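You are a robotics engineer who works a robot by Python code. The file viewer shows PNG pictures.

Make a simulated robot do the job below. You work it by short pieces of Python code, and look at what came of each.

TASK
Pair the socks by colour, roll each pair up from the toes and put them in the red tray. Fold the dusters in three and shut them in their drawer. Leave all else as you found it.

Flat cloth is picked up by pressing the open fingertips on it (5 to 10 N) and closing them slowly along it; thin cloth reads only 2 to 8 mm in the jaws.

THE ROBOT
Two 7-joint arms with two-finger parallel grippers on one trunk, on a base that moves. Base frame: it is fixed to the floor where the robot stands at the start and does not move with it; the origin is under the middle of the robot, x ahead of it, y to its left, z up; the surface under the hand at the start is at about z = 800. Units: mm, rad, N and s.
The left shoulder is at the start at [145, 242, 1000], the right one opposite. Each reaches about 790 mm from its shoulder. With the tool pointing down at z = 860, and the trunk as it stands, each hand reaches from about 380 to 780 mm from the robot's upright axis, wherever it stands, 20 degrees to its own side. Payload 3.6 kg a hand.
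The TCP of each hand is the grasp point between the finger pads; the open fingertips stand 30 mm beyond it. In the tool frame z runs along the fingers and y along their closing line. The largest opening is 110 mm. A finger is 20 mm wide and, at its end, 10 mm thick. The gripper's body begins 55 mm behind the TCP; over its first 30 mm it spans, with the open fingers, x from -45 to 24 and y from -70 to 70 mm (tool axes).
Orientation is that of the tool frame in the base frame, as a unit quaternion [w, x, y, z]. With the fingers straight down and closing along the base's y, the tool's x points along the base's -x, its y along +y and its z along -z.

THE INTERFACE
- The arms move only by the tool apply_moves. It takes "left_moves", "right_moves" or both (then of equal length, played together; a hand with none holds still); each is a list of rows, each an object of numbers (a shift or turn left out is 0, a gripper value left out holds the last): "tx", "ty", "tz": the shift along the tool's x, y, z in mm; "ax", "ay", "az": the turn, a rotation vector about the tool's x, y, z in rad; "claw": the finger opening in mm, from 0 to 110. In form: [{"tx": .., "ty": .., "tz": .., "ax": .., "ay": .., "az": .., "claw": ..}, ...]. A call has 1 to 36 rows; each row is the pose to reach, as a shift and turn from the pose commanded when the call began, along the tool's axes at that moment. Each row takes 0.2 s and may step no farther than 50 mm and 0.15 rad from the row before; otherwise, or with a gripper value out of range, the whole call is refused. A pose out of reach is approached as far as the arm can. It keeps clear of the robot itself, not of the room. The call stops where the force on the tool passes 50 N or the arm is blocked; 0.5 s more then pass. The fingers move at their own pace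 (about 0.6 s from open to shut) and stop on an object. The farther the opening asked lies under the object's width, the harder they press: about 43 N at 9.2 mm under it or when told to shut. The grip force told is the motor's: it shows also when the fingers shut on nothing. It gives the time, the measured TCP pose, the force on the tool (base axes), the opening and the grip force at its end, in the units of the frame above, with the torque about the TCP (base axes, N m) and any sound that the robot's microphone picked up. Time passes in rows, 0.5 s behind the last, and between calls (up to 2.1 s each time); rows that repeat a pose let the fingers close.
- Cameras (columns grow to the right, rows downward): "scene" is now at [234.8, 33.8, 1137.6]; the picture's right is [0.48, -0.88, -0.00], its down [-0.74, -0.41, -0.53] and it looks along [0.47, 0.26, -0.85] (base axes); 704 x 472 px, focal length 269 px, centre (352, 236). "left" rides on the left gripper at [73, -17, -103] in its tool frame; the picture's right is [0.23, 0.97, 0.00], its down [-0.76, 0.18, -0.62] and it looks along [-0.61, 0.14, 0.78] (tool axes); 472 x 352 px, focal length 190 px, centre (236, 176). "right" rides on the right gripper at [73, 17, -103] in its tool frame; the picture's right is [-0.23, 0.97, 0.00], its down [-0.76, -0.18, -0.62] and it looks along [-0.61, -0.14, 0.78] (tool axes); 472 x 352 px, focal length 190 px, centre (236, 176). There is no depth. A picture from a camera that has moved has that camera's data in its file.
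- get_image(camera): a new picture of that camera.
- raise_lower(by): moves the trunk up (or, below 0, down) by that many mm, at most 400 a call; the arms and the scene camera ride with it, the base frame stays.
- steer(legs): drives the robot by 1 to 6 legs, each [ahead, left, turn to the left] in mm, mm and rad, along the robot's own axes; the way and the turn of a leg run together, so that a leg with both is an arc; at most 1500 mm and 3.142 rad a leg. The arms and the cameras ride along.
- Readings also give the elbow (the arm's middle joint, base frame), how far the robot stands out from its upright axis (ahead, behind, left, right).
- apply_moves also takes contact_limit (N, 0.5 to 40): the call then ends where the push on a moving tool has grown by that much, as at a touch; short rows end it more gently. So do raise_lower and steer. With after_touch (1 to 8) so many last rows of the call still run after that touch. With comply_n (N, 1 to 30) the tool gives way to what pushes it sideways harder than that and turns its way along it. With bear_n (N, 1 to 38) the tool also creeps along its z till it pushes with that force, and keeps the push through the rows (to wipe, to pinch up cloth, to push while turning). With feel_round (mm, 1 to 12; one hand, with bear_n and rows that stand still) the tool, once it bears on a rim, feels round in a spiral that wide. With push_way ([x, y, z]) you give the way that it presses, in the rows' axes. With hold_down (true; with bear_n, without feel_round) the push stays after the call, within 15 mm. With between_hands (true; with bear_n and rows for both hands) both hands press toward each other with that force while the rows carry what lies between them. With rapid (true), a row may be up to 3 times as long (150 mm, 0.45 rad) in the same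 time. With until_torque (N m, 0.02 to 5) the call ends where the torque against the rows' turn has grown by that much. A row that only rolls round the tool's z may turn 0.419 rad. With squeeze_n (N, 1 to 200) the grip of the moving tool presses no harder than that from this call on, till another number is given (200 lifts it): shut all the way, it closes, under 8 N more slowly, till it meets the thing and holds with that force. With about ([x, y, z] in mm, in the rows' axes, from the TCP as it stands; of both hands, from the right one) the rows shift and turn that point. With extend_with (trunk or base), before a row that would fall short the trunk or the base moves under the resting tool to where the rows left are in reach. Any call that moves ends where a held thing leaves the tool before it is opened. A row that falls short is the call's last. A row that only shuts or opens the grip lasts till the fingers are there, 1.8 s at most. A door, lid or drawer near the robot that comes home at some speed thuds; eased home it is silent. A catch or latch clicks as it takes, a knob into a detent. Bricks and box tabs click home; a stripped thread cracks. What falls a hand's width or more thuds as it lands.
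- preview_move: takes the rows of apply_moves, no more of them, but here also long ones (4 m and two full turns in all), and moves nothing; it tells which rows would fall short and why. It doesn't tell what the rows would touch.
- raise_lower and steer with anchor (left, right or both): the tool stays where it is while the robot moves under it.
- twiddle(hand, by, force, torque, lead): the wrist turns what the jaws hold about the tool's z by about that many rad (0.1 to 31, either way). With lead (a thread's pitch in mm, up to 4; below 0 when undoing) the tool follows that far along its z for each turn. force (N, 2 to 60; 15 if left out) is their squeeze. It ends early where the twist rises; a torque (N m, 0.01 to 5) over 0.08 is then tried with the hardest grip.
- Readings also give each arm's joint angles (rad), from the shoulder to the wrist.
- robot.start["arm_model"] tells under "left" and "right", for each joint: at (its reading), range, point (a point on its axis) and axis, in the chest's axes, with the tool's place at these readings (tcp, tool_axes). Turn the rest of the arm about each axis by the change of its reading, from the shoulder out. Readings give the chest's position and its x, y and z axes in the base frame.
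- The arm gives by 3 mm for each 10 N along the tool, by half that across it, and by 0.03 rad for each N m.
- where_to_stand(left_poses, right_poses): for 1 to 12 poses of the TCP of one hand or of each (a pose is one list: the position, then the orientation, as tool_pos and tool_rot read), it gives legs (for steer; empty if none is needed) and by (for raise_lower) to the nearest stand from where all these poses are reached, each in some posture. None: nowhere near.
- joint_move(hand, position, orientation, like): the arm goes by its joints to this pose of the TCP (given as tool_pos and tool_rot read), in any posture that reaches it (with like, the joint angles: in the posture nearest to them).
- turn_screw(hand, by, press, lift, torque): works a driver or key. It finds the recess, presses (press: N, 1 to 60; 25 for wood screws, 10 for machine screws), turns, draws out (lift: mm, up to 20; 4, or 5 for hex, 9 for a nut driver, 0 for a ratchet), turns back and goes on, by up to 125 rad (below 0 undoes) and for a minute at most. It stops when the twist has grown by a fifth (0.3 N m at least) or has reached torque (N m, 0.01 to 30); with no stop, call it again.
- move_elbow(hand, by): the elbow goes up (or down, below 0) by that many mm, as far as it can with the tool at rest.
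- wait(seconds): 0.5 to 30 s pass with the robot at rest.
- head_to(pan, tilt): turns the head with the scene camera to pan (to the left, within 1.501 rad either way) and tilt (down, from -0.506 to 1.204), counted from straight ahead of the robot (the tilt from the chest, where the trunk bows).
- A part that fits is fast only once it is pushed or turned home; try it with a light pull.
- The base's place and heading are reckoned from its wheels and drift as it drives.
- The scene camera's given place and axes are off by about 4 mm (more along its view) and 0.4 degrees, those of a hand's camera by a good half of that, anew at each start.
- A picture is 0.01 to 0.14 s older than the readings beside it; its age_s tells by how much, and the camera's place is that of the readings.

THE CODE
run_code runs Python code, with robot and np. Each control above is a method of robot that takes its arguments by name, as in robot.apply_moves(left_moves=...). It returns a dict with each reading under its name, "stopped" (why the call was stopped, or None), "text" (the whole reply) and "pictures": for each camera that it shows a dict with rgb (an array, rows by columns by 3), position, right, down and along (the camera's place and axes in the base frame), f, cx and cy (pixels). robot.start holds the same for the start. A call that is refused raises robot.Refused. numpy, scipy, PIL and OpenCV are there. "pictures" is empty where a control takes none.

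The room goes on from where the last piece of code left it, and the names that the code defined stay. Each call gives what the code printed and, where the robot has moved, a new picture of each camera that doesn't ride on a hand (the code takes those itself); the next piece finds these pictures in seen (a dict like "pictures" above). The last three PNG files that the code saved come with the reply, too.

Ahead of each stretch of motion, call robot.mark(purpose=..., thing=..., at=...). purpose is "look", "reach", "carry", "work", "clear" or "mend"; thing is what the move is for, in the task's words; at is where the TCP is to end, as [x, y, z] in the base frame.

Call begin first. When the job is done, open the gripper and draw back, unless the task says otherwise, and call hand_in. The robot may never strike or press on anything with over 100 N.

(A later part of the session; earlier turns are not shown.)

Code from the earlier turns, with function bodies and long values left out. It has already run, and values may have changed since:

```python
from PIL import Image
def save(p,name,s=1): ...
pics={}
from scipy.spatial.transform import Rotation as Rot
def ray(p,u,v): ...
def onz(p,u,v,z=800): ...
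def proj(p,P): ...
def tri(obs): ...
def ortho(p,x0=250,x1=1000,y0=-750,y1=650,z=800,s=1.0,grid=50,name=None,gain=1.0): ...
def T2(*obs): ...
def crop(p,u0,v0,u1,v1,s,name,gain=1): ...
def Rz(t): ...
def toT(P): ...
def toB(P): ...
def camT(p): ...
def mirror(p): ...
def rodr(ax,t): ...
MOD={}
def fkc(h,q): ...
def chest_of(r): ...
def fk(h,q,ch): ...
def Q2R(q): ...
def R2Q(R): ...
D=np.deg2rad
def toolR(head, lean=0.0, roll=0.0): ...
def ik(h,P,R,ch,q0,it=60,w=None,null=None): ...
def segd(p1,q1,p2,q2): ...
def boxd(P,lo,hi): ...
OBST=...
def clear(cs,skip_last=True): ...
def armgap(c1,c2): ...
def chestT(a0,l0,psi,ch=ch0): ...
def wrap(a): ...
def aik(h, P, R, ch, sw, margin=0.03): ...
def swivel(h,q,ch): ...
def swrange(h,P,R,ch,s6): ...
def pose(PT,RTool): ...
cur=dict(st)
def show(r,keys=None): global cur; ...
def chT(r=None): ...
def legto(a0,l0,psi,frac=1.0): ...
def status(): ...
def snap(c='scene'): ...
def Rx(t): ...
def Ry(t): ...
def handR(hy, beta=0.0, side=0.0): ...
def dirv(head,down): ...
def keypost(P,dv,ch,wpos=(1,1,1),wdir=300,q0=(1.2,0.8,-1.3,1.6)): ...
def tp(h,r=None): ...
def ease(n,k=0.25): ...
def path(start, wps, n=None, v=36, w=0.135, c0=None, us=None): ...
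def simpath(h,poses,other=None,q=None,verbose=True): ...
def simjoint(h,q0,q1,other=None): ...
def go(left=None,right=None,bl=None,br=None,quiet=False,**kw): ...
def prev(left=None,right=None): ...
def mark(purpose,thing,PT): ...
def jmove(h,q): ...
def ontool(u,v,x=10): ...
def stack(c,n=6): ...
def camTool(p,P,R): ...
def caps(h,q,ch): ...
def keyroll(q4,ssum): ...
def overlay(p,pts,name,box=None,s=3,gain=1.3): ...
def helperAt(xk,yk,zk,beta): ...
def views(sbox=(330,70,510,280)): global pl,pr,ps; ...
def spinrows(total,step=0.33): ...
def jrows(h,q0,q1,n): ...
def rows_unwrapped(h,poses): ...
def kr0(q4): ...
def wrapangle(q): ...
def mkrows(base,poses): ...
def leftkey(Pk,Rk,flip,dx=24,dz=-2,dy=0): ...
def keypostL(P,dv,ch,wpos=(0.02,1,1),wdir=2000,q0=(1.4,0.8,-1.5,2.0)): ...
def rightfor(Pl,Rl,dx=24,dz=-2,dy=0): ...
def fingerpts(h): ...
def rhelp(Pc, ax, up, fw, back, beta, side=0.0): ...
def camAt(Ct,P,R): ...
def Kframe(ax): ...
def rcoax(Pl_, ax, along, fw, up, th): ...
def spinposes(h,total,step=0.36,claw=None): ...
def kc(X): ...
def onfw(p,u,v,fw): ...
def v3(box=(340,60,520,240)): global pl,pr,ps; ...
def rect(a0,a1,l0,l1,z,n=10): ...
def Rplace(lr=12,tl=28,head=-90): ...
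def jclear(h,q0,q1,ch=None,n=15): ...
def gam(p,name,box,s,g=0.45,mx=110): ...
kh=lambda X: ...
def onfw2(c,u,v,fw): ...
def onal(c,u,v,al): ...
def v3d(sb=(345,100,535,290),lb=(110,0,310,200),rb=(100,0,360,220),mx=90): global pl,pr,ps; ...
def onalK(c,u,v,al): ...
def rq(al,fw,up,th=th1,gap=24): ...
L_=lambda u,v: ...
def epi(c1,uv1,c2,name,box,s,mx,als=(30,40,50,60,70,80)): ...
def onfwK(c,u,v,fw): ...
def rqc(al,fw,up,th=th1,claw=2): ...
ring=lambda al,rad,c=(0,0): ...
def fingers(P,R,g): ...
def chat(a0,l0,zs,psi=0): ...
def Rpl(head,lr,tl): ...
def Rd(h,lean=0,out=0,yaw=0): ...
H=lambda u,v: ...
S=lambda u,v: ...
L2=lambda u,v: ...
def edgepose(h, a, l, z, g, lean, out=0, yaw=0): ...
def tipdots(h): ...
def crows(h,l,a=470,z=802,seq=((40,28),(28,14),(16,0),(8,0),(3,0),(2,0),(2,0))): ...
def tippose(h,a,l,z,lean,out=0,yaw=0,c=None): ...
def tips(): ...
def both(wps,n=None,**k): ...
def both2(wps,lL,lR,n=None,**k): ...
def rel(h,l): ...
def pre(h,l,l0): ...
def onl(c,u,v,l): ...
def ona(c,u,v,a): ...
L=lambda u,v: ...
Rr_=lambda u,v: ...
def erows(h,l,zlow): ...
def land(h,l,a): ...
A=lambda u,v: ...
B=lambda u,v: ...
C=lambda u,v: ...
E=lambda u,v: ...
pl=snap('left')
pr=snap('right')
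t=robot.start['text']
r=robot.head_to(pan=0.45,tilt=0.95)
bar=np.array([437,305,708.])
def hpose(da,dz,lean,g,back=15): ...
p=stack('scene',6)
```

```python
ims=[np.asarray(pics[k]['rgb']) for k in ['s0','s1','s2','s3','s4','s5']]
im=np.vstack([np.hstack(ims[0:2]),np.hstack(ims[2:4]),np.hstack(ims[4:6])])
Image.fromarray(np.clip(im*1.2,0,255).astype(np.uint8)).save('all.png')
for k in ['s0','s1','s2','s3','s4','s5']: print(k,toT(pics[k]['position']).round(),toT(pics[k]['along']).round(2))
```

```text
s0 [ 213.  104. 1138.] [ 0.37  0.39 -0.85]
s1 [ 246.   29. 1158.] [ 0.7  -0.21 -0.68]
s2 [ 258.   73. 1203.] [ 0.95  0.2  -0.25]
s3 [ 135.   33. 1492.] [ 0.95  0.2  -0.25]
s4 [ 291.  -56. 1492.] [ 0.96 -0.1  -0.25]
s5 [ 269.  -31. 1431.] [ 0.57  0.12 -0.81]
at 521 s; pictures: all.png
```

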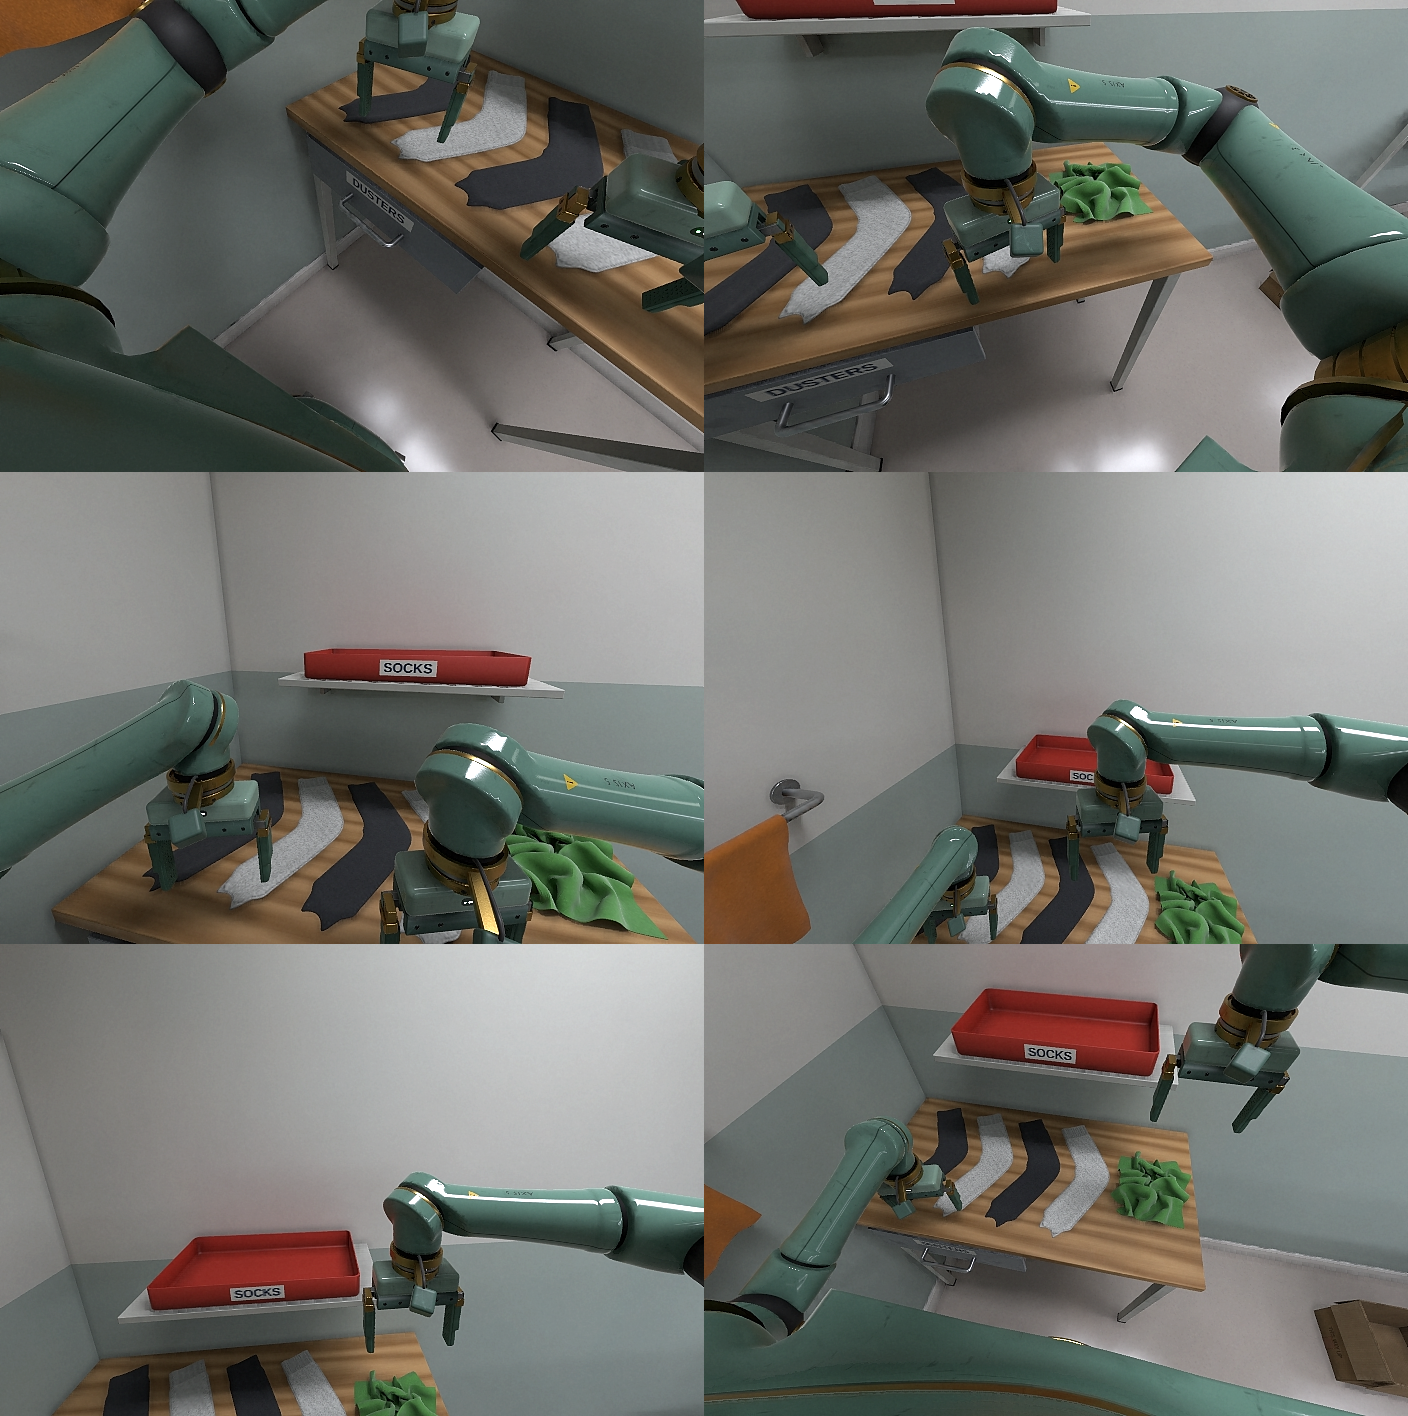

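```python
pl=stack('left',4); pr=stack('right',4)
overlay(pl,[],'hl.png',s=2,gain=1.4); overlay(pr,[],'hr.png',s=2,gain=1.4)
print(robot.start['text'][:3000])
```

```text
time_s: 0.0
left_tool_pos: [568.4, 135.9, 922.6]
left_tool_rot: [0.003, -0.001, 1.0, 0.001]
left_contact_force: [0.0, 0.0, 0.0]
left_moment: [0.0, 0.0, 0.0]
left_finger_gap: 110.1
left_gripper_force: 0.0
left_joint angles: [1.854, 0.478, -1.098, 1.656, 2.674, -2.693, 2.297]
left_elbow: [434.1, 362.0, 991.0]
right_tool_pos: [457.3, -133.7, 900.8]
right_tool_rot: [-0.001, -0.001, 1.0, 0.005]
right_contact_force: [0.0, 0.0, 0.0]
right_moment: [0.0, 0.0, 0.0]
right_finger_gap: 110.1
right_gripper_force: 0.0
right_joint angles: [1.988, 0.667, -1.314, 2.133, -2.168, 2.232, -2.445]
right_elbow: [407.3, -412.0, 1023.0]
trunk travel left (down, up): [-120.0, 643.0]
robot x, y, heading: [-1.7, -1.0, 0.002]
stands out: [630.0, 270.0, 440.0, 480.0]
chest position: [127.3, 0.0, 1006.6]
chest axes: [[0.936, 0.0, -0.3521], [0.0, 1.0, 0.0], [0.3521, 0.0, 0.936]]
head pan, tilt: [0.504, 1.007]
at 521 s; pictures: hl.png, hr.png
```

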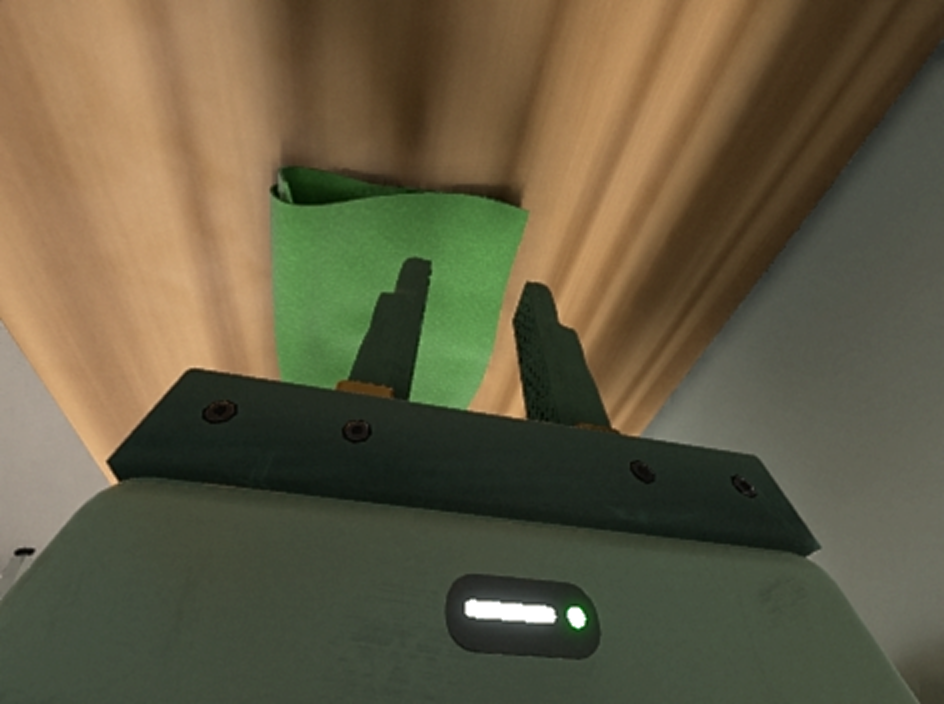

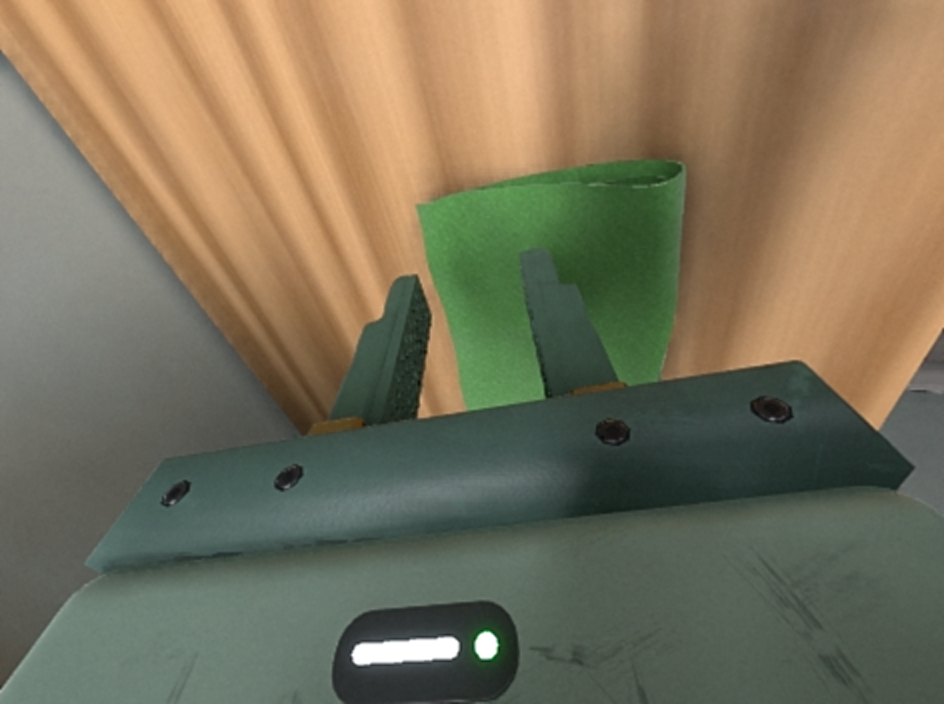

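```python
print(bar)
def hp(da,dz,lean,g,yaw=0,l=305,back=8):
    R=Rd('left',lean,0,yaw); return np.array([437+da,l,708+dz])-back*R[:,2],R,g
def simel(h,poses,q=None,ch=None,every=3):
    ch=ch or chT(); q=np.array(cur[h+'_joint angles']) if q is None else q
    for i,(P,R,c) in enumerate(poses):
        q,e,er=ik(h,np.asarray(P,float),R,ch,q); p,_,pts,_=fk(h,q,ch); cs=caps(h,q,ch)
        if i%every==0 or i==len(poses)-1: print(i,np.round(P),'elb',pts[3].round(),'wr',pts[5].round(),'err',round(e,1),round(er,3),q.round(2),{k:v for k,v in clear(cs).items() if v<90})
    return q
for lean,yaw in [(75,0),(75,25),(85,30)]:
    print('---',lean,yaw)
    w=[(np.array([520,130,880.]),Rd('left',35,0,yaw*0.5),40),(np.array([410,210,800.]),Rd('left',60,0,yaw),42),hp(-55,15,lean,44,yaw,280),hp(0,0,lean,44,yaw,295)]
    g=path(tp('left'),w,c0=36)
    g+= [hp(-d,0,lean,0,yaw,295) for d in range(40,201,40)]
    simel('left',g)
```

```text
[437. 305. 708.]
--- 75 0
0 [644.  88. 903.] elb [ 415.  322. 1132.] wr [ 576.   87. 1080.] err 0.0 0.0 [ 1.68  0.6  -1.71  1.66  1.58 -1.47  0.02] {}
3 [583. 105. 896.] elb [ 386.  365. 1128.] wr [ 495.  104. 1065.] err 0.0 0.0 [ 1.66  0.76 -1.77  2.01  1.35 -1.5   0.27] {'towel': 78}
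6 [506. 137. 875.] elb [ 336.  411. 1103.] wr [ 389.  137. 1025.] err 0.0 0.0 [ 1.53  0.96 -1.86  2.37  0.93 -1.59  0.54] {'towel': 32, 'rail': 81}
9 [438. 181. 831.] elb [ 268.  444. 1068.] wr [288. 182. 948.] err 0.0 0.0 [ 1.23  1.14 -2.06  2.47  0.18 -1.61  0.75] {'towel': -1}
12 [393. 236. 772.] elb [ 229.  451. 1045.] wr [220. 236. 851.] err 0.0 0.0 [ 0.97  1.19 -2.19  2.22 -0.43 -1.65  1.11] {'wallL': 87, 'towel': -8}
15 [380. 285. 720.] elb [ 221.  439. 1013.] wr [197. 286. 769.] err 0.0 0.0 [ 0.79  1.1  -2.17  1.86 -0.62 -1.78  1.46] {'towel': 4}
18 [429. 295. 710.] elb [ 241.  432. 1014.] wr [246. 295. 759.] err 0.0 0.0 [ 0.88  1.07 -2.17  1.76 -0.61 -1.64  1.46] {'table': 86, 'towel': 11}
21 [309. 295. 710.] elb [ 193.  439. 1001.] wr [126. 295. 759.] err 0.0 0.0 [ 0.6   1.11 -2.16  1.82 -0.64 -1.96  1.6 ] {'towel': 4}
23 [229. 295. 710.] elb [157. 435. 987.] wr [ 46. 295. 759.] err 0.0 0.0 [ 0.36  1.08 -2.12  1.77 -0.62 -2.19  1.73] {'towel': 9}
--- 75 25
0 [644.  88. 903.] elb [ 415.  321. 1132.] wr [ 576.   86. 1080.] err 0.0 0.0 [ 1.68  0.59 -1.71  1.66  1.59 -1.48  0.04] {}
3 [583. 105. 896.] elb [ 393.  356. 1132.] wr [ 496.   94. 1065.] err 0.0 0.0 [ 1.68  0.72 -1.79  2.    1.38 -1.56  0.42] {'towel': 87}
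6 [506. 137. 875.] elb [ 367.  384. 1110.] wr [ 394.  108. 1025.] err 0.0 0.0 [ 1.59  0.84 -1.93  2.33  1.1  -1.83  0.92] {'towel': 59}
9 [439. 181. 831.] elb [ 335.  395. 1052.] wr [300. 127. 949.] err 0.0 0.0 [ 1.33  0.88 -2.11  2.43  0.78 -2.27  1.4 ] {'towel': 48}
12 [393. 235. 773.] elb [ 292.  401. 1005.] wr [237. 162. 852.] err 0.0 0.0 [ 1.05  0.9  -2.24  2.23  0.46 -2.47  1.72] {'towel': 42}
15 [381. 282. 719.] elb [274. 394. 979.] wr [215. 205. 769.] err 0.0 0.0 [ 0.91  0.87 -2.29  1.91  0.3  -2.46  1.91] {'towel': 51}
18 [430. 292. 710.] elb [304. 383. 991.] wr [264. 214. 759.] err 0.0 0.0 [ 1.05  0.81 -2.36  1.81  0.3  -2.28  1.86] {'table': 79, 'towel': 61}
21 [310. 292. 710.] elb [228. 403. 962.] wr [144. 214. 759.] err 0.0 0.0 [ 0.68  0.91 -2.22  1.9   0.27 -2.63  2.06] {'towel': 47}
23 [230. 292. 710.] elb [166. 406. 950.] wr [ 64. 214. 759.] err 0.0 0.0 [ 0.36  0.93 -2.07  1.86  0.23 -2.82  2.21] {'towel': 49}
--- 85 30
0 [642.  88. 903.] elb [ 415.  322. 1132.] wr [ 574.   86. 1080.] err 0.0 0.0 [ 1.68  0.6  -1.71  1.67  1.58 -1.48  0.05] {}
3 [568. 110. 893.] elb [ 390.  360. 1131.] wr [ 478.   94. 1059.] err 0.0 0.0 [ 1.68  0.74 -1.82  2.07  1.34 -1.61  0.54] {'towel': 83}
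6 [483. 150. 864.] elb [ 368.  380. 1098.] wr [ 363.  106. 1004.] err 0.0 0.0 [ 1.55  0.82 -2.01  2.39  1.07 -2.03  1.18] {'towel': 63}
9 [415. 204. 806.] elb [ 324.  387. 1020.] wr [274. 126. 906.] err 0.0 0.0 [ 1.18  0.84 -2.15  2.35  0.86 -2.59  1.77] {'towel': 56}
12 [378. 265. 736.] elb [266. 383. 962.] wr [216. 172. 771.] err 0.0 0.0 [ 0.82  0.83 -2.15  1.93  0.57 -2.81  2.12] {'towel': 66}
15 [417. 289. 710.] elb [289. 365. 958.] wr [253. 195. 727.] err 0.0 0.0 [ 0.89  0.74 -2.23  1.68  0.51 -2.64  2.11] {'towel': 84}
18 [350. 291. 709.] elb [236. 381. 943.] wr [186. 196. 725.] err 0.0 0.0 [ 0.66  0.82 -2.09  1.74  0.48 -2.84  2.23] {'towel': 75}
21 [230. 291. 709.] elb [117. 391. 933.] wr [ 66. 196. 725.] err 0.0 0.0 [ 0.08  0.87 -1.68  1.72  0.05 -2.81  2.14] {'towel': 70}
at 521 s; pictures: none, as the robot has not moved
```

```python
print(MOD['left']['rng'])
pT=camT(p); print(pT['position'].round())
for u,v in [(193,321),(240,357),(300,397),(350,425),(400,447),(455,470)]:
    print((u,v),[ (onz(pT,u,v,z)-[58,-70,0]).round()[:2] for z in (775,660,300)])
p0=camT(pics['s0'])
for u,v in [(190,327),(250,360),(305,394),(360,417),(395,447),(403,470)]:
    print('s0',(u,v),[ toB(onz(p0,u,v,z)).round()[:2] for z in (775,660,300,150)])
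def hp(da,dz,lean,g,out=-25,l=305,back=8):
    R=Rd('left',lean,out,0); return np.array([437+da,l,708+dz])-back*R[:,2],R,g
for lean,out in [(70,-22),(62,-22)]:
    print('---',lean,out)
    w=[(np.array([520,125,880.]),Rd('left',33,out*0.5),40),(np.array([410,205,800.]),Rd('left',55,out),42),hp(-50,18,lean,40,out,280),hp(0,0,lean,40,out,300)]
    g=path(tp('left'),w,c0=36)
    g+= [hp(-d,0,lean,0,out,300) for d in range(40,201,40)]
    simel('left',g)
```

```text
[[-1.15192  2.96706]
 [-0.40143  2.56563]
 [-2.56563  2.56563]
 [ 0.03491  2.51327]
 [-2.86234  2.86234]
 [-2.86234  2.86234]
 [-3.00197  3.00197]]
[ 216.  -39. 1300.]
(193, 321) [array([178., 386.]), array([182., 463.]), array([195., 706.])]
(240, 357) [array([165., 260.]), array([167., 310.]), array([172., 467.])]
(300, 397) [array([159., 128.]), array([160., 150.]), array([160., 217.])]
(350, 425) [array([161.,  36.]), array([162.,  37.]), array([164.,  40.])]
(400, 447) [array([170., -45.]), array([172., -62.]), array([ 180., -114.])]
(455, 470) [array([ 179., -128.]), array([ 184., -163.]), array([ 199., -271.])]
s0 (190, 327) [array([209., 262.]), array([200., 335.]), array([174., 562.]), array([163., 657.])]
s0 (250, 360) [array([216., 167.]), array([210., 210.]), array([191., 342.]), array([183., 397.])]
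s0 (305, 394) [array([219.,  87.]), array([214., 104.]), array([197., 158.]), array([191., 180.])]
s0 (360, 417) [array([230.,  21.]), array([228.,  17.]), array([224.,   4.]), array([222.,  -1.])]
s0 (395, 447) [array([225., -24.]), array([221., -42.]), array([ 211., -100.]), array([ 207., -124.])]
s0 (403, 470) [array([211., -39.]), array([204., -62.]), array([ 181., -134.]), array([ 171., -164.])]
--- 70 -22
0 [643.  87. 903.] elb [ 416.  320. 1133.] wr [ 576.   84. 1080.] err 0.0 0.0 [ 1.68  0.59 -1.71  1.66  1.59 -1.49  0.03] {}
3 [577. 104. 895.] elb [ 399.  348. 1136.] wr [ 491.   84. 1063.] err 0.0 0.0 [ 1.7   0.69 -1.82  2.01  1.41 -1.62  0.4 ] {}
6 [497. 136. 871.] elb [ 383.  366. 1116.] wr [ 386.   94. 1019.] err 0.0 0.0 [ 1.64  0.76 -2.01  2.33  1.19 -1.95  0.89] {'towel': 77}
9 [428. 184. 822.] elb [ 353.  378. 1054.] wr [291. 121. 937.] err 0.0 0.0 [ 1.37  0.8  -2.23  2.41  0.9  -2.4   1.39] {'towel': 65}
12 [389. 246. 759.] elb [ 313.  391. 1013.] wr [232. 175. 839.] err 0.0 0.0 [ 1.15  0.85 -2.42  2.19  0.53 -2.49  1.69] {'towel': 52}
15 [401. 290. 716.] elb [ 312.  384. 1002.] wr [235. 219. 777.] err 0.0 0.0 [ 1.12  0.81 -2.51  1.92  0.39 -2.37  1.83] {'towel': 59}
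18 [390. 297. 711.] elb [304. 387. 997.] wr [224. 226. 771.] err 0.0 0.0 [ 1.08  0.82 -2.51  1.9   0.36 -2.37  1.84] {'towel': 56}
21 [270. 297. 711.] elb [220. 407. 965.] wr [104. 226. 771.] err 0.0 0.0 [ 0.66  0.93 -2.33  1.93  0.31 -2.71  2.04] {'towel': 42}
22 [230. 297. 711.] elb [187. 410. 958.] wr [ 64. 226. 771.] err 0.0 0.0 [ 0.49  0.94 -2.24  1.91  0.3  -2.81  2.12] {'towel': 42}
--- 62 -22
0 [643.  87. 903.] elb [ 416.  320. 1133.] wr [ 576.   84. 1080.] err 0.0 0.0 [ 1.68  0.59 -1.71  1.66  1.59 -1.49  0.03] {}
3 [577. 104. 895.] elb [ 399.  348. 1136.] wr [ 491.   84. 1063.] err 0.0 0.0 [ 1.7   0.69 -1.82  2.01  1.41 -1.62  0.4 ] {}
6 [497. 136. 871.] elb [ 383.  366. 1117.] wr [ 386.   94. 1019.] err 0.0 0.0 [ 1.64  0.76 -2.01  2.33  1.19 -1.95  0.89] {'towel': 77}
9 [428. 184. 822.] elb [ 353.  378. 1054.] wr [291. 120. 938.] err 0.0 0.0 [ 1.38  0.8  -2.23  2.41  0.91 -2.4   1.39] {'towel': 65}
12 [389. 246. 760.] elb [ 320.  392. 1024.] wr [238. 174. 851.] err 0.0 0.0 [ 1.21  0.85 -2.45  2.22  0.56 -2.41  1.62] {'towel': 51}
15 [401. 290. 717.] elb [ 318.  392. 1021.] wr [246. 219. 800.] err 0.0 0.0 [ 1.2   0.84 -2.54  2.    0.37 -2.2   1.65] {'towel': 51}
18 [390. 297. 711.] elb [ 307.  398. 1016.] wr [235. 226. 794.] err 0.0 0.0 [ 1.16  0.87 -2.52  1.99  0.32 -2.19  1.65] {'towel': 45}
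21 [270. 297. 711.] elb [233. 414. 980.] wr [115. 226. 794.] err 0.0 0.0 [ 0.76  0.96 -2.41  2.03  0.27 -2.54  1.86] {'towel': 31}
22 [230. 297. 711.] elb [204. 416. 970.] wr [ 75. 226. 794.] err 0.0 0.0 [ 0.6   0.97 -2.34  2.01  0.26 -2.64  1.94] {'towel': 32}
at 521 s; pictures: none, as the robot has not moved
```

```python
LN,OUT=68,-22
w=[(np.array([520,125,882.]),Rd('left',33,OUT*0.5),40),(np.array([408,205,805.]),Rd('left',55,OUT),42),hp(-52,24,LN,42,OUT,278)]
g=path(tp('left'),w,c0=36,v=38)
simpath('left',g); t=prev(left=g)
mark('reach','drawer handle',g[-1][0])
r=go(left=g)
ph=stack('left',5); pics['h1']=ph
overlay(ph,[[437,l,708] for l in (240,305,370)]+[[478,l,708] for l in (240,370)],'hl.png',s=3,gain=1.5)
```

```text
sim left 14 rows err 0.0 gap 135 {'shelf': 109, 'table': 99, 'towel': 50, 'rail': 103} qend [ 1.09  0.84 -2.48  2.04  0.44 -2.49  1.83]
preview: every row is in reach
t 524.3 stopped: None
left T [378.6 275.3 735. ] F [-0.5 -2.   0.6] gap 41.8 grip 0.1 q [ 0.87  0.98 -2.18  2.05  0.11 -2.26  1.49] elb [253. 416. 996.]
right T [ 646.3 -170.1  903. ] F [ 0.6  0.8 -0.3] gap 36.5 grip 0.0 q [ 1.46  0.42 -1.4   1.55  1.54 -1.76  0.09] elb [ 426. -414. 1077.]
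["left joints allow a turn about the tool's z of: [4.887, -3.491]"]
at 524 s; pictures: scene, hl.png
```

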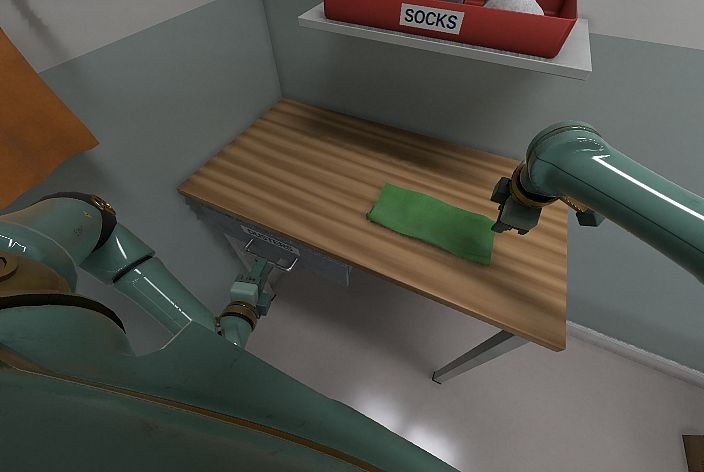

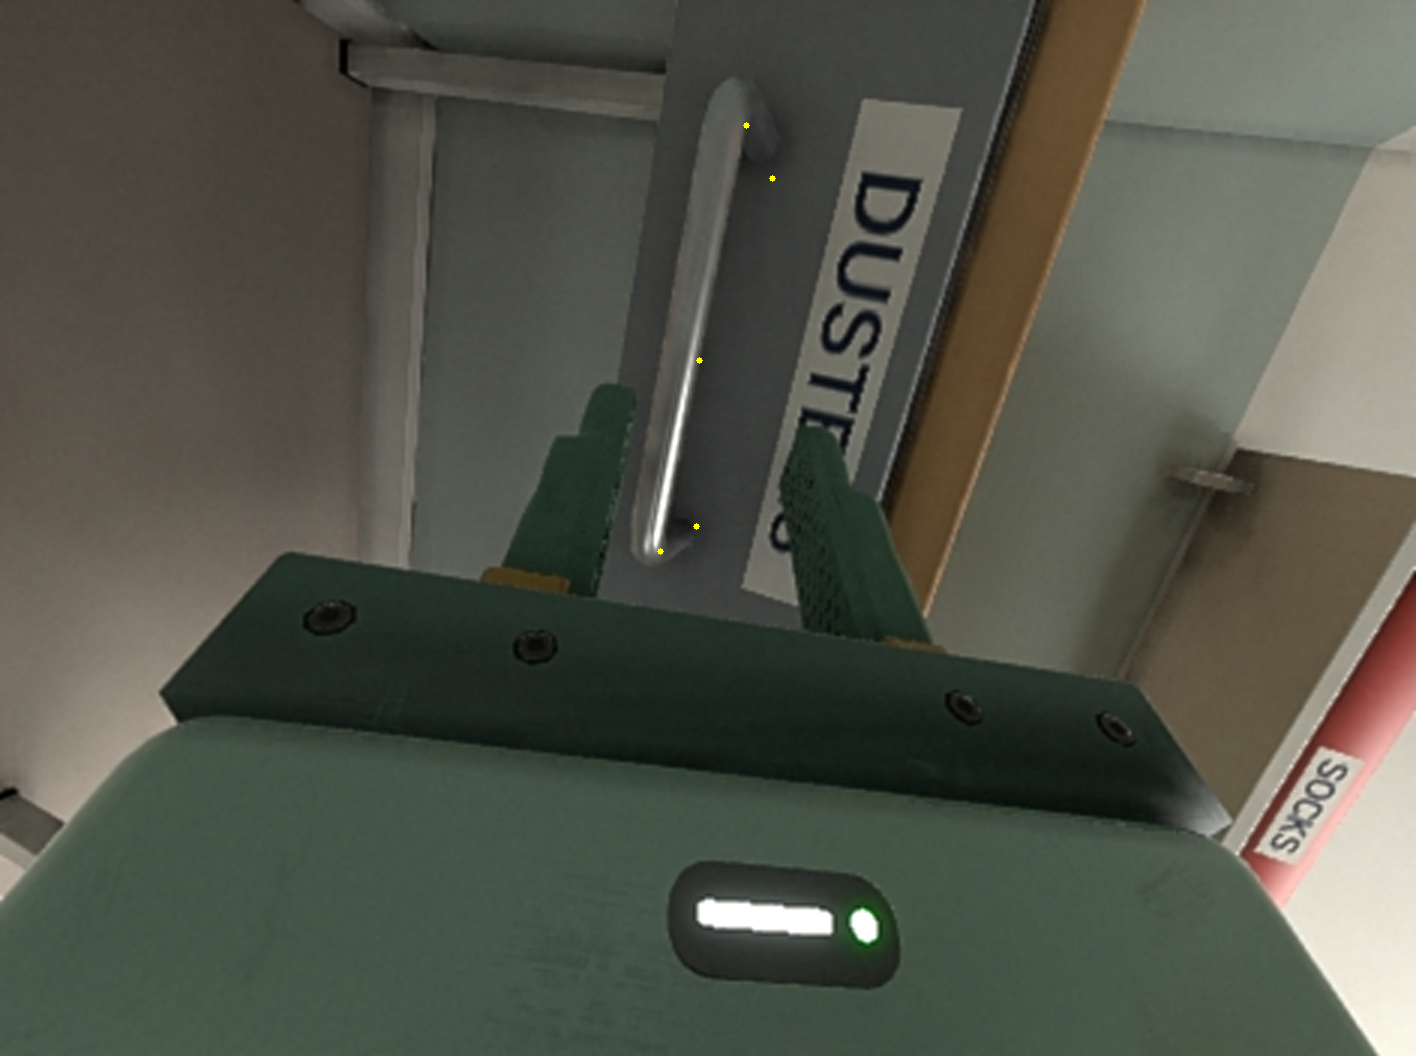

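```python
ps=stack('scene',6); overlay(ps,[[437,l,708] for l in (240,305,370)],'s0.png',box=(220,210,370,310),s=8,gain=1.8)
hT=camT(ph)
for u,v in [(720,160),(690,330),(657,520)]:
    d=ray(hT,u/3,v/3); o=hT['position']
    print([ (o+d*(a-o[0])/d[0]).round(1) for a in (430,437,444)])
# table edge, front top/bottom
for nm,(u,v) in dict(bot=(660,120),bot2=(625,330),top=(1025,20),top2=(885,490),post=(760,148),post2=(688,533)).items():
    d=ray(hT,u/3,v/3); o=hT['position']; print(nm,[ (o+d*(a-o[0])/d[0]).round(1) for a in (472,478,484)])
```

```text
[array([430. , 358.5, 704.8]), array([437. , 360.7, 702.3]), array([444. , 362.8, 699.8])]
[array([430. , 312.9, 705.6]), array([437. , 313.2, 703.1]), array([444. , 313.5, 700.7])]
[array([430. , 252.8, 706.9]), array([437. , 250.6, 704.5]), array([444. , 248.4, 702.1])]
bot [array([472. , 381.2, 665.1]), array([478. , 383.3, 662.2]), array([484. , 385.4, 659.4])]
bot2 [array([472. , 309.7, 664.8]), array([478. , 309.8, 662. ]), array([484. , 309.9, 659.1])]
top [array([472. , 417.7, 773.6]), array([478. , 420.8, 773.9]), array([484. , 424. , 774.1])]
top2 [array([472. , 275.1, 775. ]), array([478. , 274.2, 775.2]), array([484. , 273.3, 775.5])]
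post [array([472. , 376.6, 703. ]), array([478. , 378.6, 701.2]), array([484. , 380.6, 699.5])]
post2 [array([472. , 238.2, 706.5]), array([478. , 236.3, 704.8]), array([484. , 234.4, 703.1])]
at 524 s; pictures: s0.png
```

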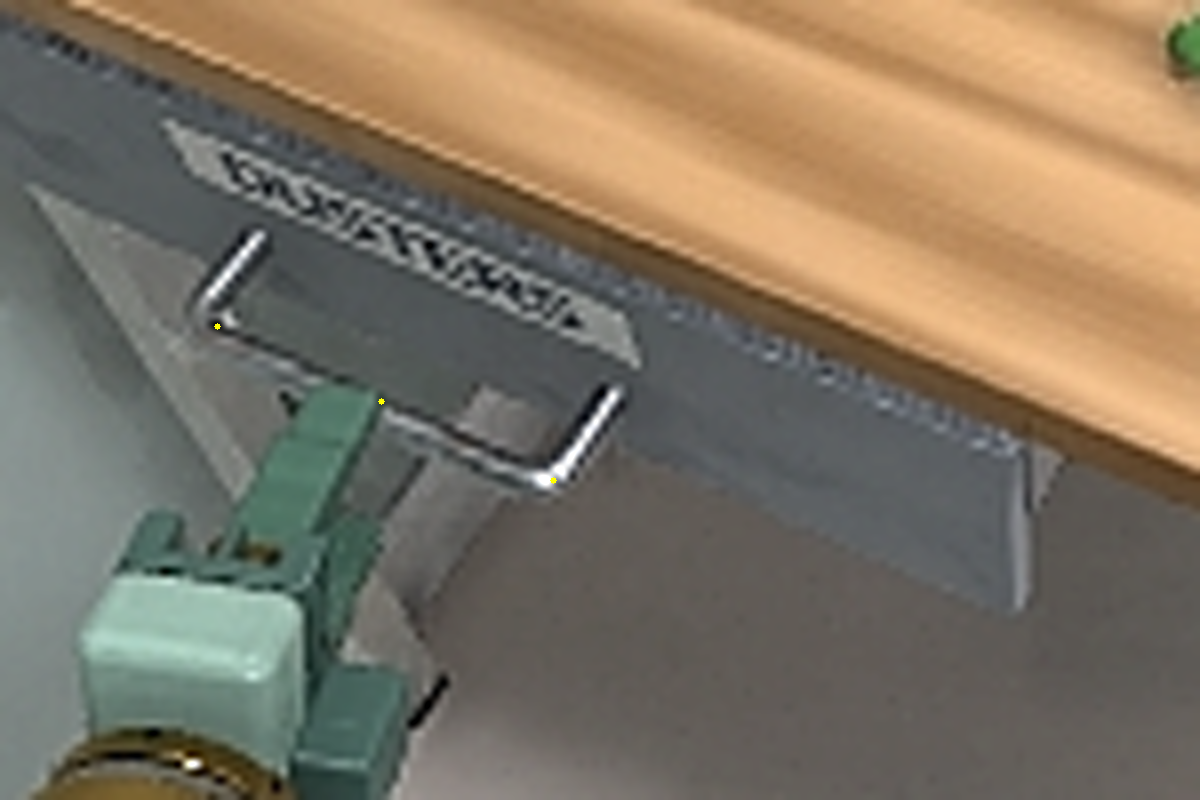

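```python
def hp(da,dz,lean,g,out=-22,l=300,back=10):
    R=Rd('left',lean,out,0); return np.array([438+da,l,703+dz])-back*R[:,2],R,g
g=path(tp('left'),[hp(-22,9,LN,38,OUT,290),hp(0,0,LN,32)],c0=42,v=24)
g+=[hp(0,0,LN,c) for c in (12,0,0)]
simpath('left',g)
mark('reach','drawer handle',g[-1][0])
r=go(left=g,squeeze_n=40)
overlay(snap('left'),[],'hl.png',s=2,gain=1.5)
```

```text
sim left 7 rows err 0.0 gap 359 {'table': 71, 'towel': 30} qend [ 0.99  0.92 -2.23  1.86  0.1  -2.04  1.47]
t 526.3 stopped: None
left T [428.4 297.5 703.4] F [-4.5 -1.9 -3.2] gap 11.8 grip 43.0 q [ 0.95  0.94 -2.17  1.86  0.06 -2.01  1.43] elb [272. 409. 996.]
right T [ 646.5 -169.5  903. ] F [ 0.7  0.8 -0.5] gap 36.5 grip 0.1 q [ 1.47  0.42 -1.4   1.56  1.55 -1.76  0.1 ] elb [ 427. -414. 1076.]
["left joints allow a turn about the tool's z of: [4.712, -3.665]"]
at 526 s; pictures: scene, hl.png
```

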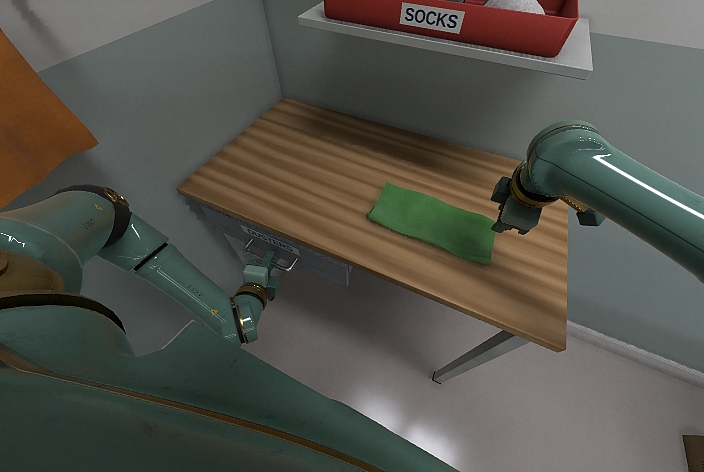

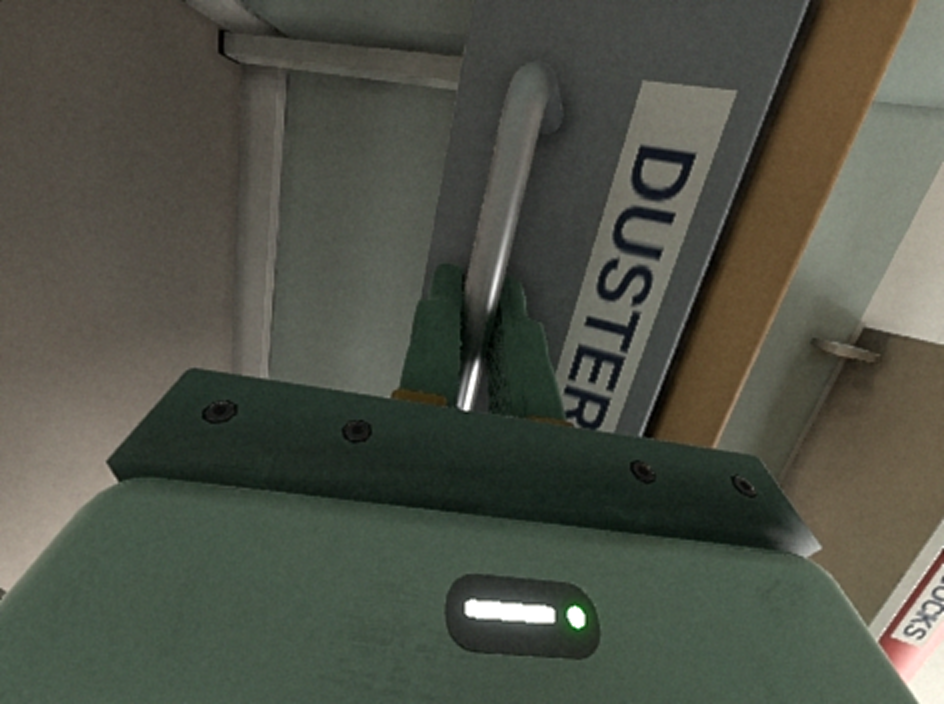

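```python
P0,R0=tp('left')
g=[(P0+[-210*s,0,0],R0,None) for s in ease(11,0.35)]
simpath('left',g); prev(left=g)
mark('work','dusters drawer',g[-1][0])
r=go(left=g,comply_n=8)
overlay(snap('left'),[],'hl.png',s=2,gain=1.5)
ps=stack('scene',6); overlay(ps,[],'s0.png',box=(100,150,420,400),s=4,gain=1.6)
```

```text
sim left 11 rows err 0.0 gap 359 {'wallL': 118, 'table': 78, 'towel': 27} qend [ 0.32  0.99 -2.04  1.9  -0.01 -2.54  1.83]
preview: every row is in reach
t 528.9 stopped: None
left T [221.5 295.  702.2] F [ 2.  -6.1 -6.4] gap 11.8 grip 43.0 q [ 0.25  0.99 -1.94  1.88 -0.09 -2.49  1.77] elb [146. 417. 961.]
right T [ 646.6 -169.7  902.5] F [ 0.6  0.4 -0.4] gap 36.5 grip 0.1 q [ 1.47  0.42 -1.4   1.56  1.55 -1.76  0.09] elb [ 427. -414. 1076.]
["left joints allow a turn about the tool's z of: [5.061, -1.92]"]
at 529 s; pictures: scene, hl.png, s0.png
```

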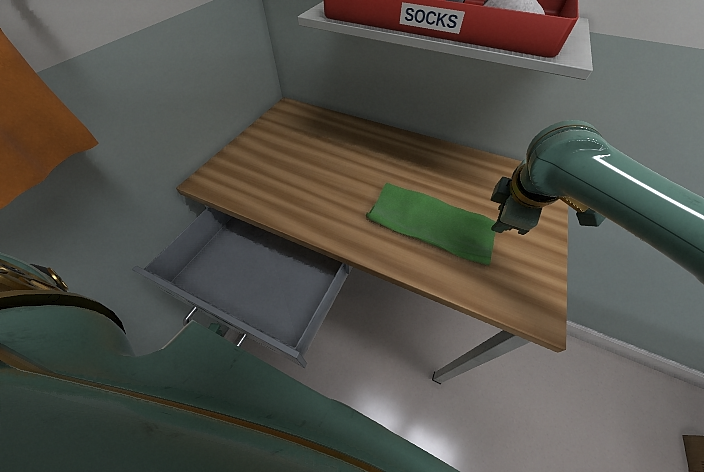

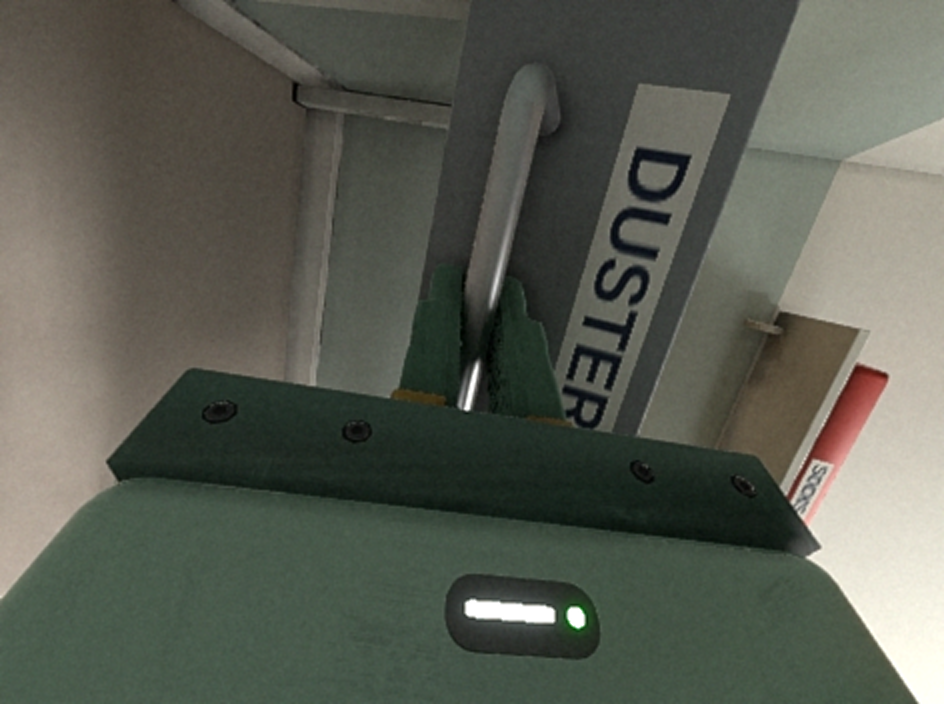

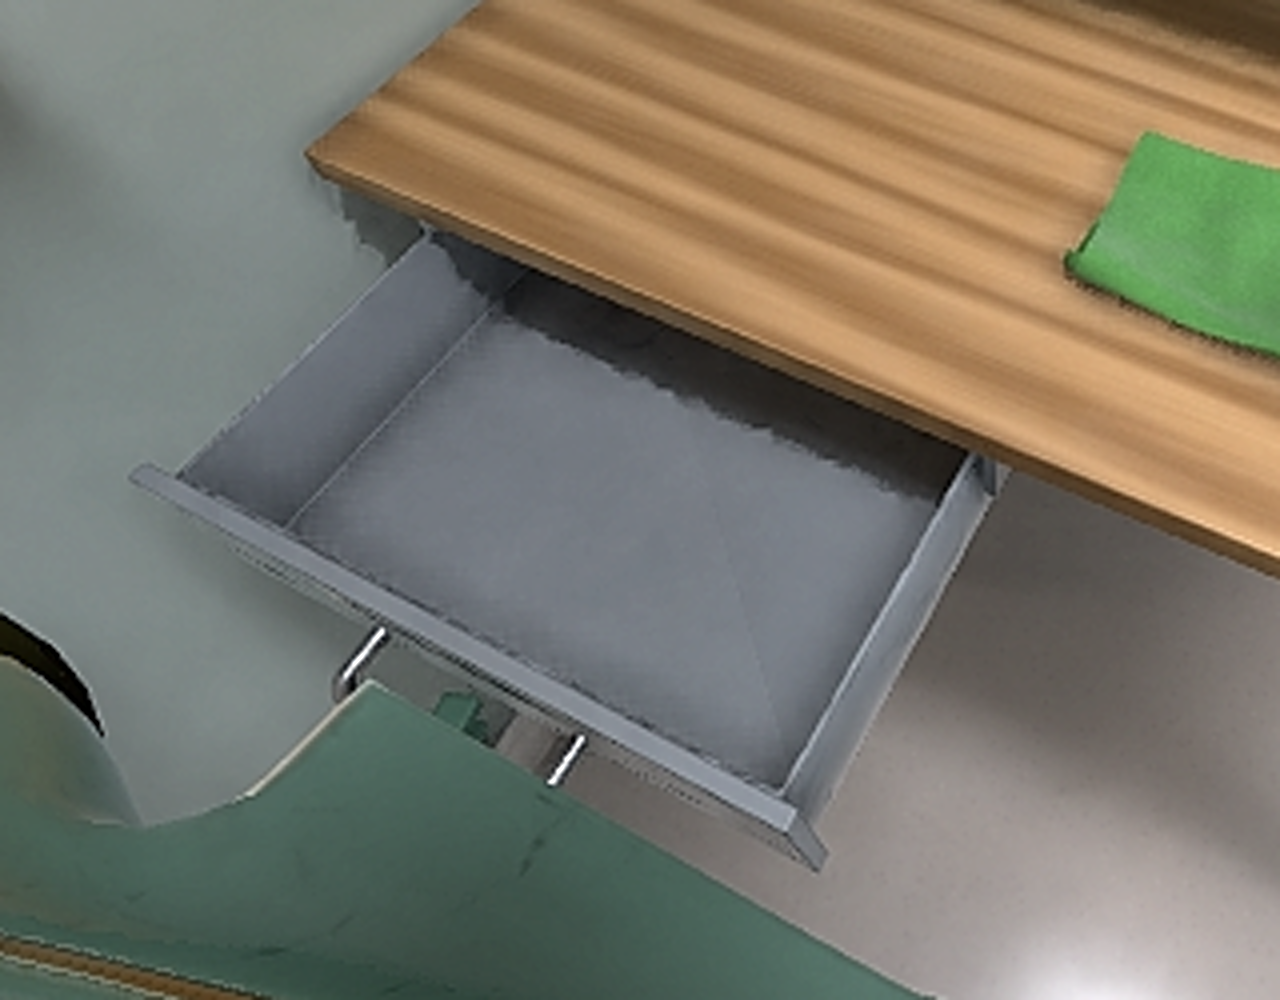

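```python
pT=camT(ps); pics['drawer']=ps
def px(u,v): return 100+u/4,150+v/4
for nm,(u,v),zs in [('front top L out',(131,478),(775,)),('front top L in',(148,463),(775,)),('front top R out',(785,832),(775,)),('front top R in',(797,812),(775,)),('front bot R',(820,870),(662,)),
                 ('side L top front',(178,476),(760,770)),('side L top back',(425,238),(760,770)),('side R top in front',(780,790),(760,770)),('side R top in back',(968,455),(760,770)),
                 ('floor L front',(288,525),(665,672,680)),('floor L back',(520,275),(665,672,680))]:
    print(nm,[onz(pT,*px(u,v),z).round() for z in zs])
```

```text
front top L out [array([264., 518., 775.])]
front top L in [array([275., 518., 775.])]
front top R out [array([267.,  97., 775.])]
front top R in [array([276.,  97., 775.])]
front bot R [array([269.,  99., 662.])]
side L top front [array([278., 512., 760.]), array([277., 501., 770.])]
side L top back [array([475., 513., 760.]), array([470., 503., 770.])]
side R top in front [array([283., 113., 760.]), array([282., 110., 770.])]
side R top in back [array([484., 115., 760.]), array([479., 112., 770.])]
floor L front [array([294., 515., 665.]), array([293., 508., 672.]), array([292., 501., 680.])]
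floor L back [array([523., 519., 665.]), array([520., 513., 672.]), array([516., 506., 680.])]
at 529 s; pictures: none, as the robot has not moved
```

```python
OBST['drawer']=([264,95,660],[478,519,776]); OBST['handle']=([224,232,696],[266,382,710])
def Rp(h,out=0,lean=0,yaw=0):
    # closing along l, camera toward the robot; out>0: tips inward
    sg=1 if h=='left' else -1
    return Rz(D(yaw))@Ry(D(-lean))@Rx(D(-sg*out))@toolR(0)
P0,R0=tp('left')
def Rroll(lean,out,roll): return Rd('left',lean,out)@Rz(D(roll))
print(Rot.from_matrix(Rd('left').T@Rp('left')).as_rotvec())
w=[(P0-42*R0[:,2]+[0,0,2],R0,40),(np.array([182,272,800.]),Rd('left',78,-27),40),(np.array([215,262,858.]),Rd('left',85,-30),40),(np.array([340,238,868.]),Rd('left',82,-30),42),(np.array([505,170,878.]),Rroll(58,-20,-10),44),(np.array([605,100,885.]),Rroll(24,-6,-55),44),(np.array([652,68,872.]),Rp('left'),44)]
g=[(P0,R0,40)]+path((P0,R0),w,c0=40,v=42,w=0.145)
print(len(g)); simel('left',g,every=2); t=prev(left=g)
```

```text
[ 0.          0.         -1.57079633]
33
0 [221. 295. 702.] elb [147. 418. 960.] wr [ 58. 222. 766.] err 0.0 0.0 [ 0.25  0.99 -1.94  1.89 -0.09 -2.49  1.77] {'towel': 34, 'drawer': 11, 'handle': -14}
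2 [198. 285. 708.] elb [130. 414. 956.] wr [ 35. 213. 772.] err 0.0 0.0 [ 0.16  0.98 -1.9   1.89 -0.09 -2.57  1.8 ] {'towel': 39, 'drawer': 35, 'handle': -5}
4 [184. 277. 731.] elb [111. 416. 960.] wr [ 20. 201. 788.] err 0.0 0.0 [ 0.06  0.98 -1.82  1.95 -0.09 -2.68  1.84] {'towel': 36, 'drawer': 49, 'handle': 13}
6 [182. 273. 793.] elb [ 75. 426. 984.] wr [ 16. 188. 831.] err 0.0 0.0 [-0.2   1.04 -1.56  2.11 -0.24 -2.78  1.79] {'towel': 18, 'drawer': 52, 'handle': 69}
8 [214. 262. 858.] elb [ 65. 430. 994.] wr [ 50. 168. 873.] err 0.0 0.0 [-0.3   1.06 -1.39  2.31 -0.36 -2.83  1.65] {'towel': 13, 'drawer': 73}
10 [280. 250. 865.] elb [111. 429. 978.] wr [117. 155. 884.] err 0.0 0.0 [-0.02  1.06 -1.46  2.41 -0.26 -2.73  1.43] {'towel': 17, 'drawer': 47, 'handle': 87}
12 [357. 233. 869.] elb [164. 421. 966.] wr [193. 141. 899.] err 0.0 0.0 [ 0.27  1.01 -1.46  2.44 -0.09 -2.59  1.2 ] {'towel': 29, 'drawer': 25}
14 [432. 205. 874.] elb [218. 407. 962.] wr [272. 124. 934.] err 0.0 0.0 [ 0.53  0.94 -1.37  2.45  0.2  -2.41  0.97] {'towel': 43, 'drawer': 45}
16 [496. 175. 877.] elb [265. 386. 962.] wr [342. 107. 966.] err 0.0 0.0 [ 0.71  0.85 -1.26  2.37  0.48 -2.27  0.8 ] {'table': 71, 'towel': 63, 'drawer': 65}
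18 [535. 152. 880.] elb [292. 354. 949.] wr [399.  89. 997.] err 0.0 0.0 [ 0.75  0.71 -1.07  2.25  0.76 -2.28  0.81] {'table': 66, 'drawer': 85}
20 [565. 130. 883.] elb [314. 318. 937.] wr [ 450.   77. 1025.] err 0.0 0.0 [ 0.78  0.56 -0.9   2.11  0.99 -2.34  0.88] {'table': 82}
22 [589. 111. 885.] elb [334. 287. 935.] wr [ 497.   75. 1046.] err 0.0 0.0 [ 0.82  0.45 -0.78  1.96  1.17 -2.37  0.96] {}
24 [611.  96. 885.] elb [353. 259. 939.] wr [ 541.   76. 1060.] err 0.0 0.0 [ 0.88  0.35 -0.69  1.79  1.31 -2.41  1.08] {}
26 [629.  84. 882.] elb [375. 228. 952.] wr [ 586.   66. 1066.] err 0.0 0.0 [ 0.96  0.24 -0.64  1.57  1.44 -2.51  1.29] {}
28 [641.  75. 878.] elb [390. 209. 966.] wr [ 620.   64. 1066.] err 0.0 0.0 [ 1.02  0.18 -0.61  1.39  1.51 -2.53  1.42] {'shelf': 79}
30 [649.  70. 874.] elb [399. 198. 977.] wr [ 641.   66. 1064.] err 0.0 0.0 [ 1.07  0.14 -0.59  1.27  1.54 -2.53  1.49] {'shelf': 60, 'tray': 77}
32 [652.  68. 872.] elb [403. 192. 982.] wr [ 652.   68. 1062.] err 0.0 0.0 [ 1.09  0.12 -0.58  1.2   1.55 -2.52  1.52] {'shelf': 52, 'tray': 69}
preview: every row is in reach
at 529 s; pictures: scene
```

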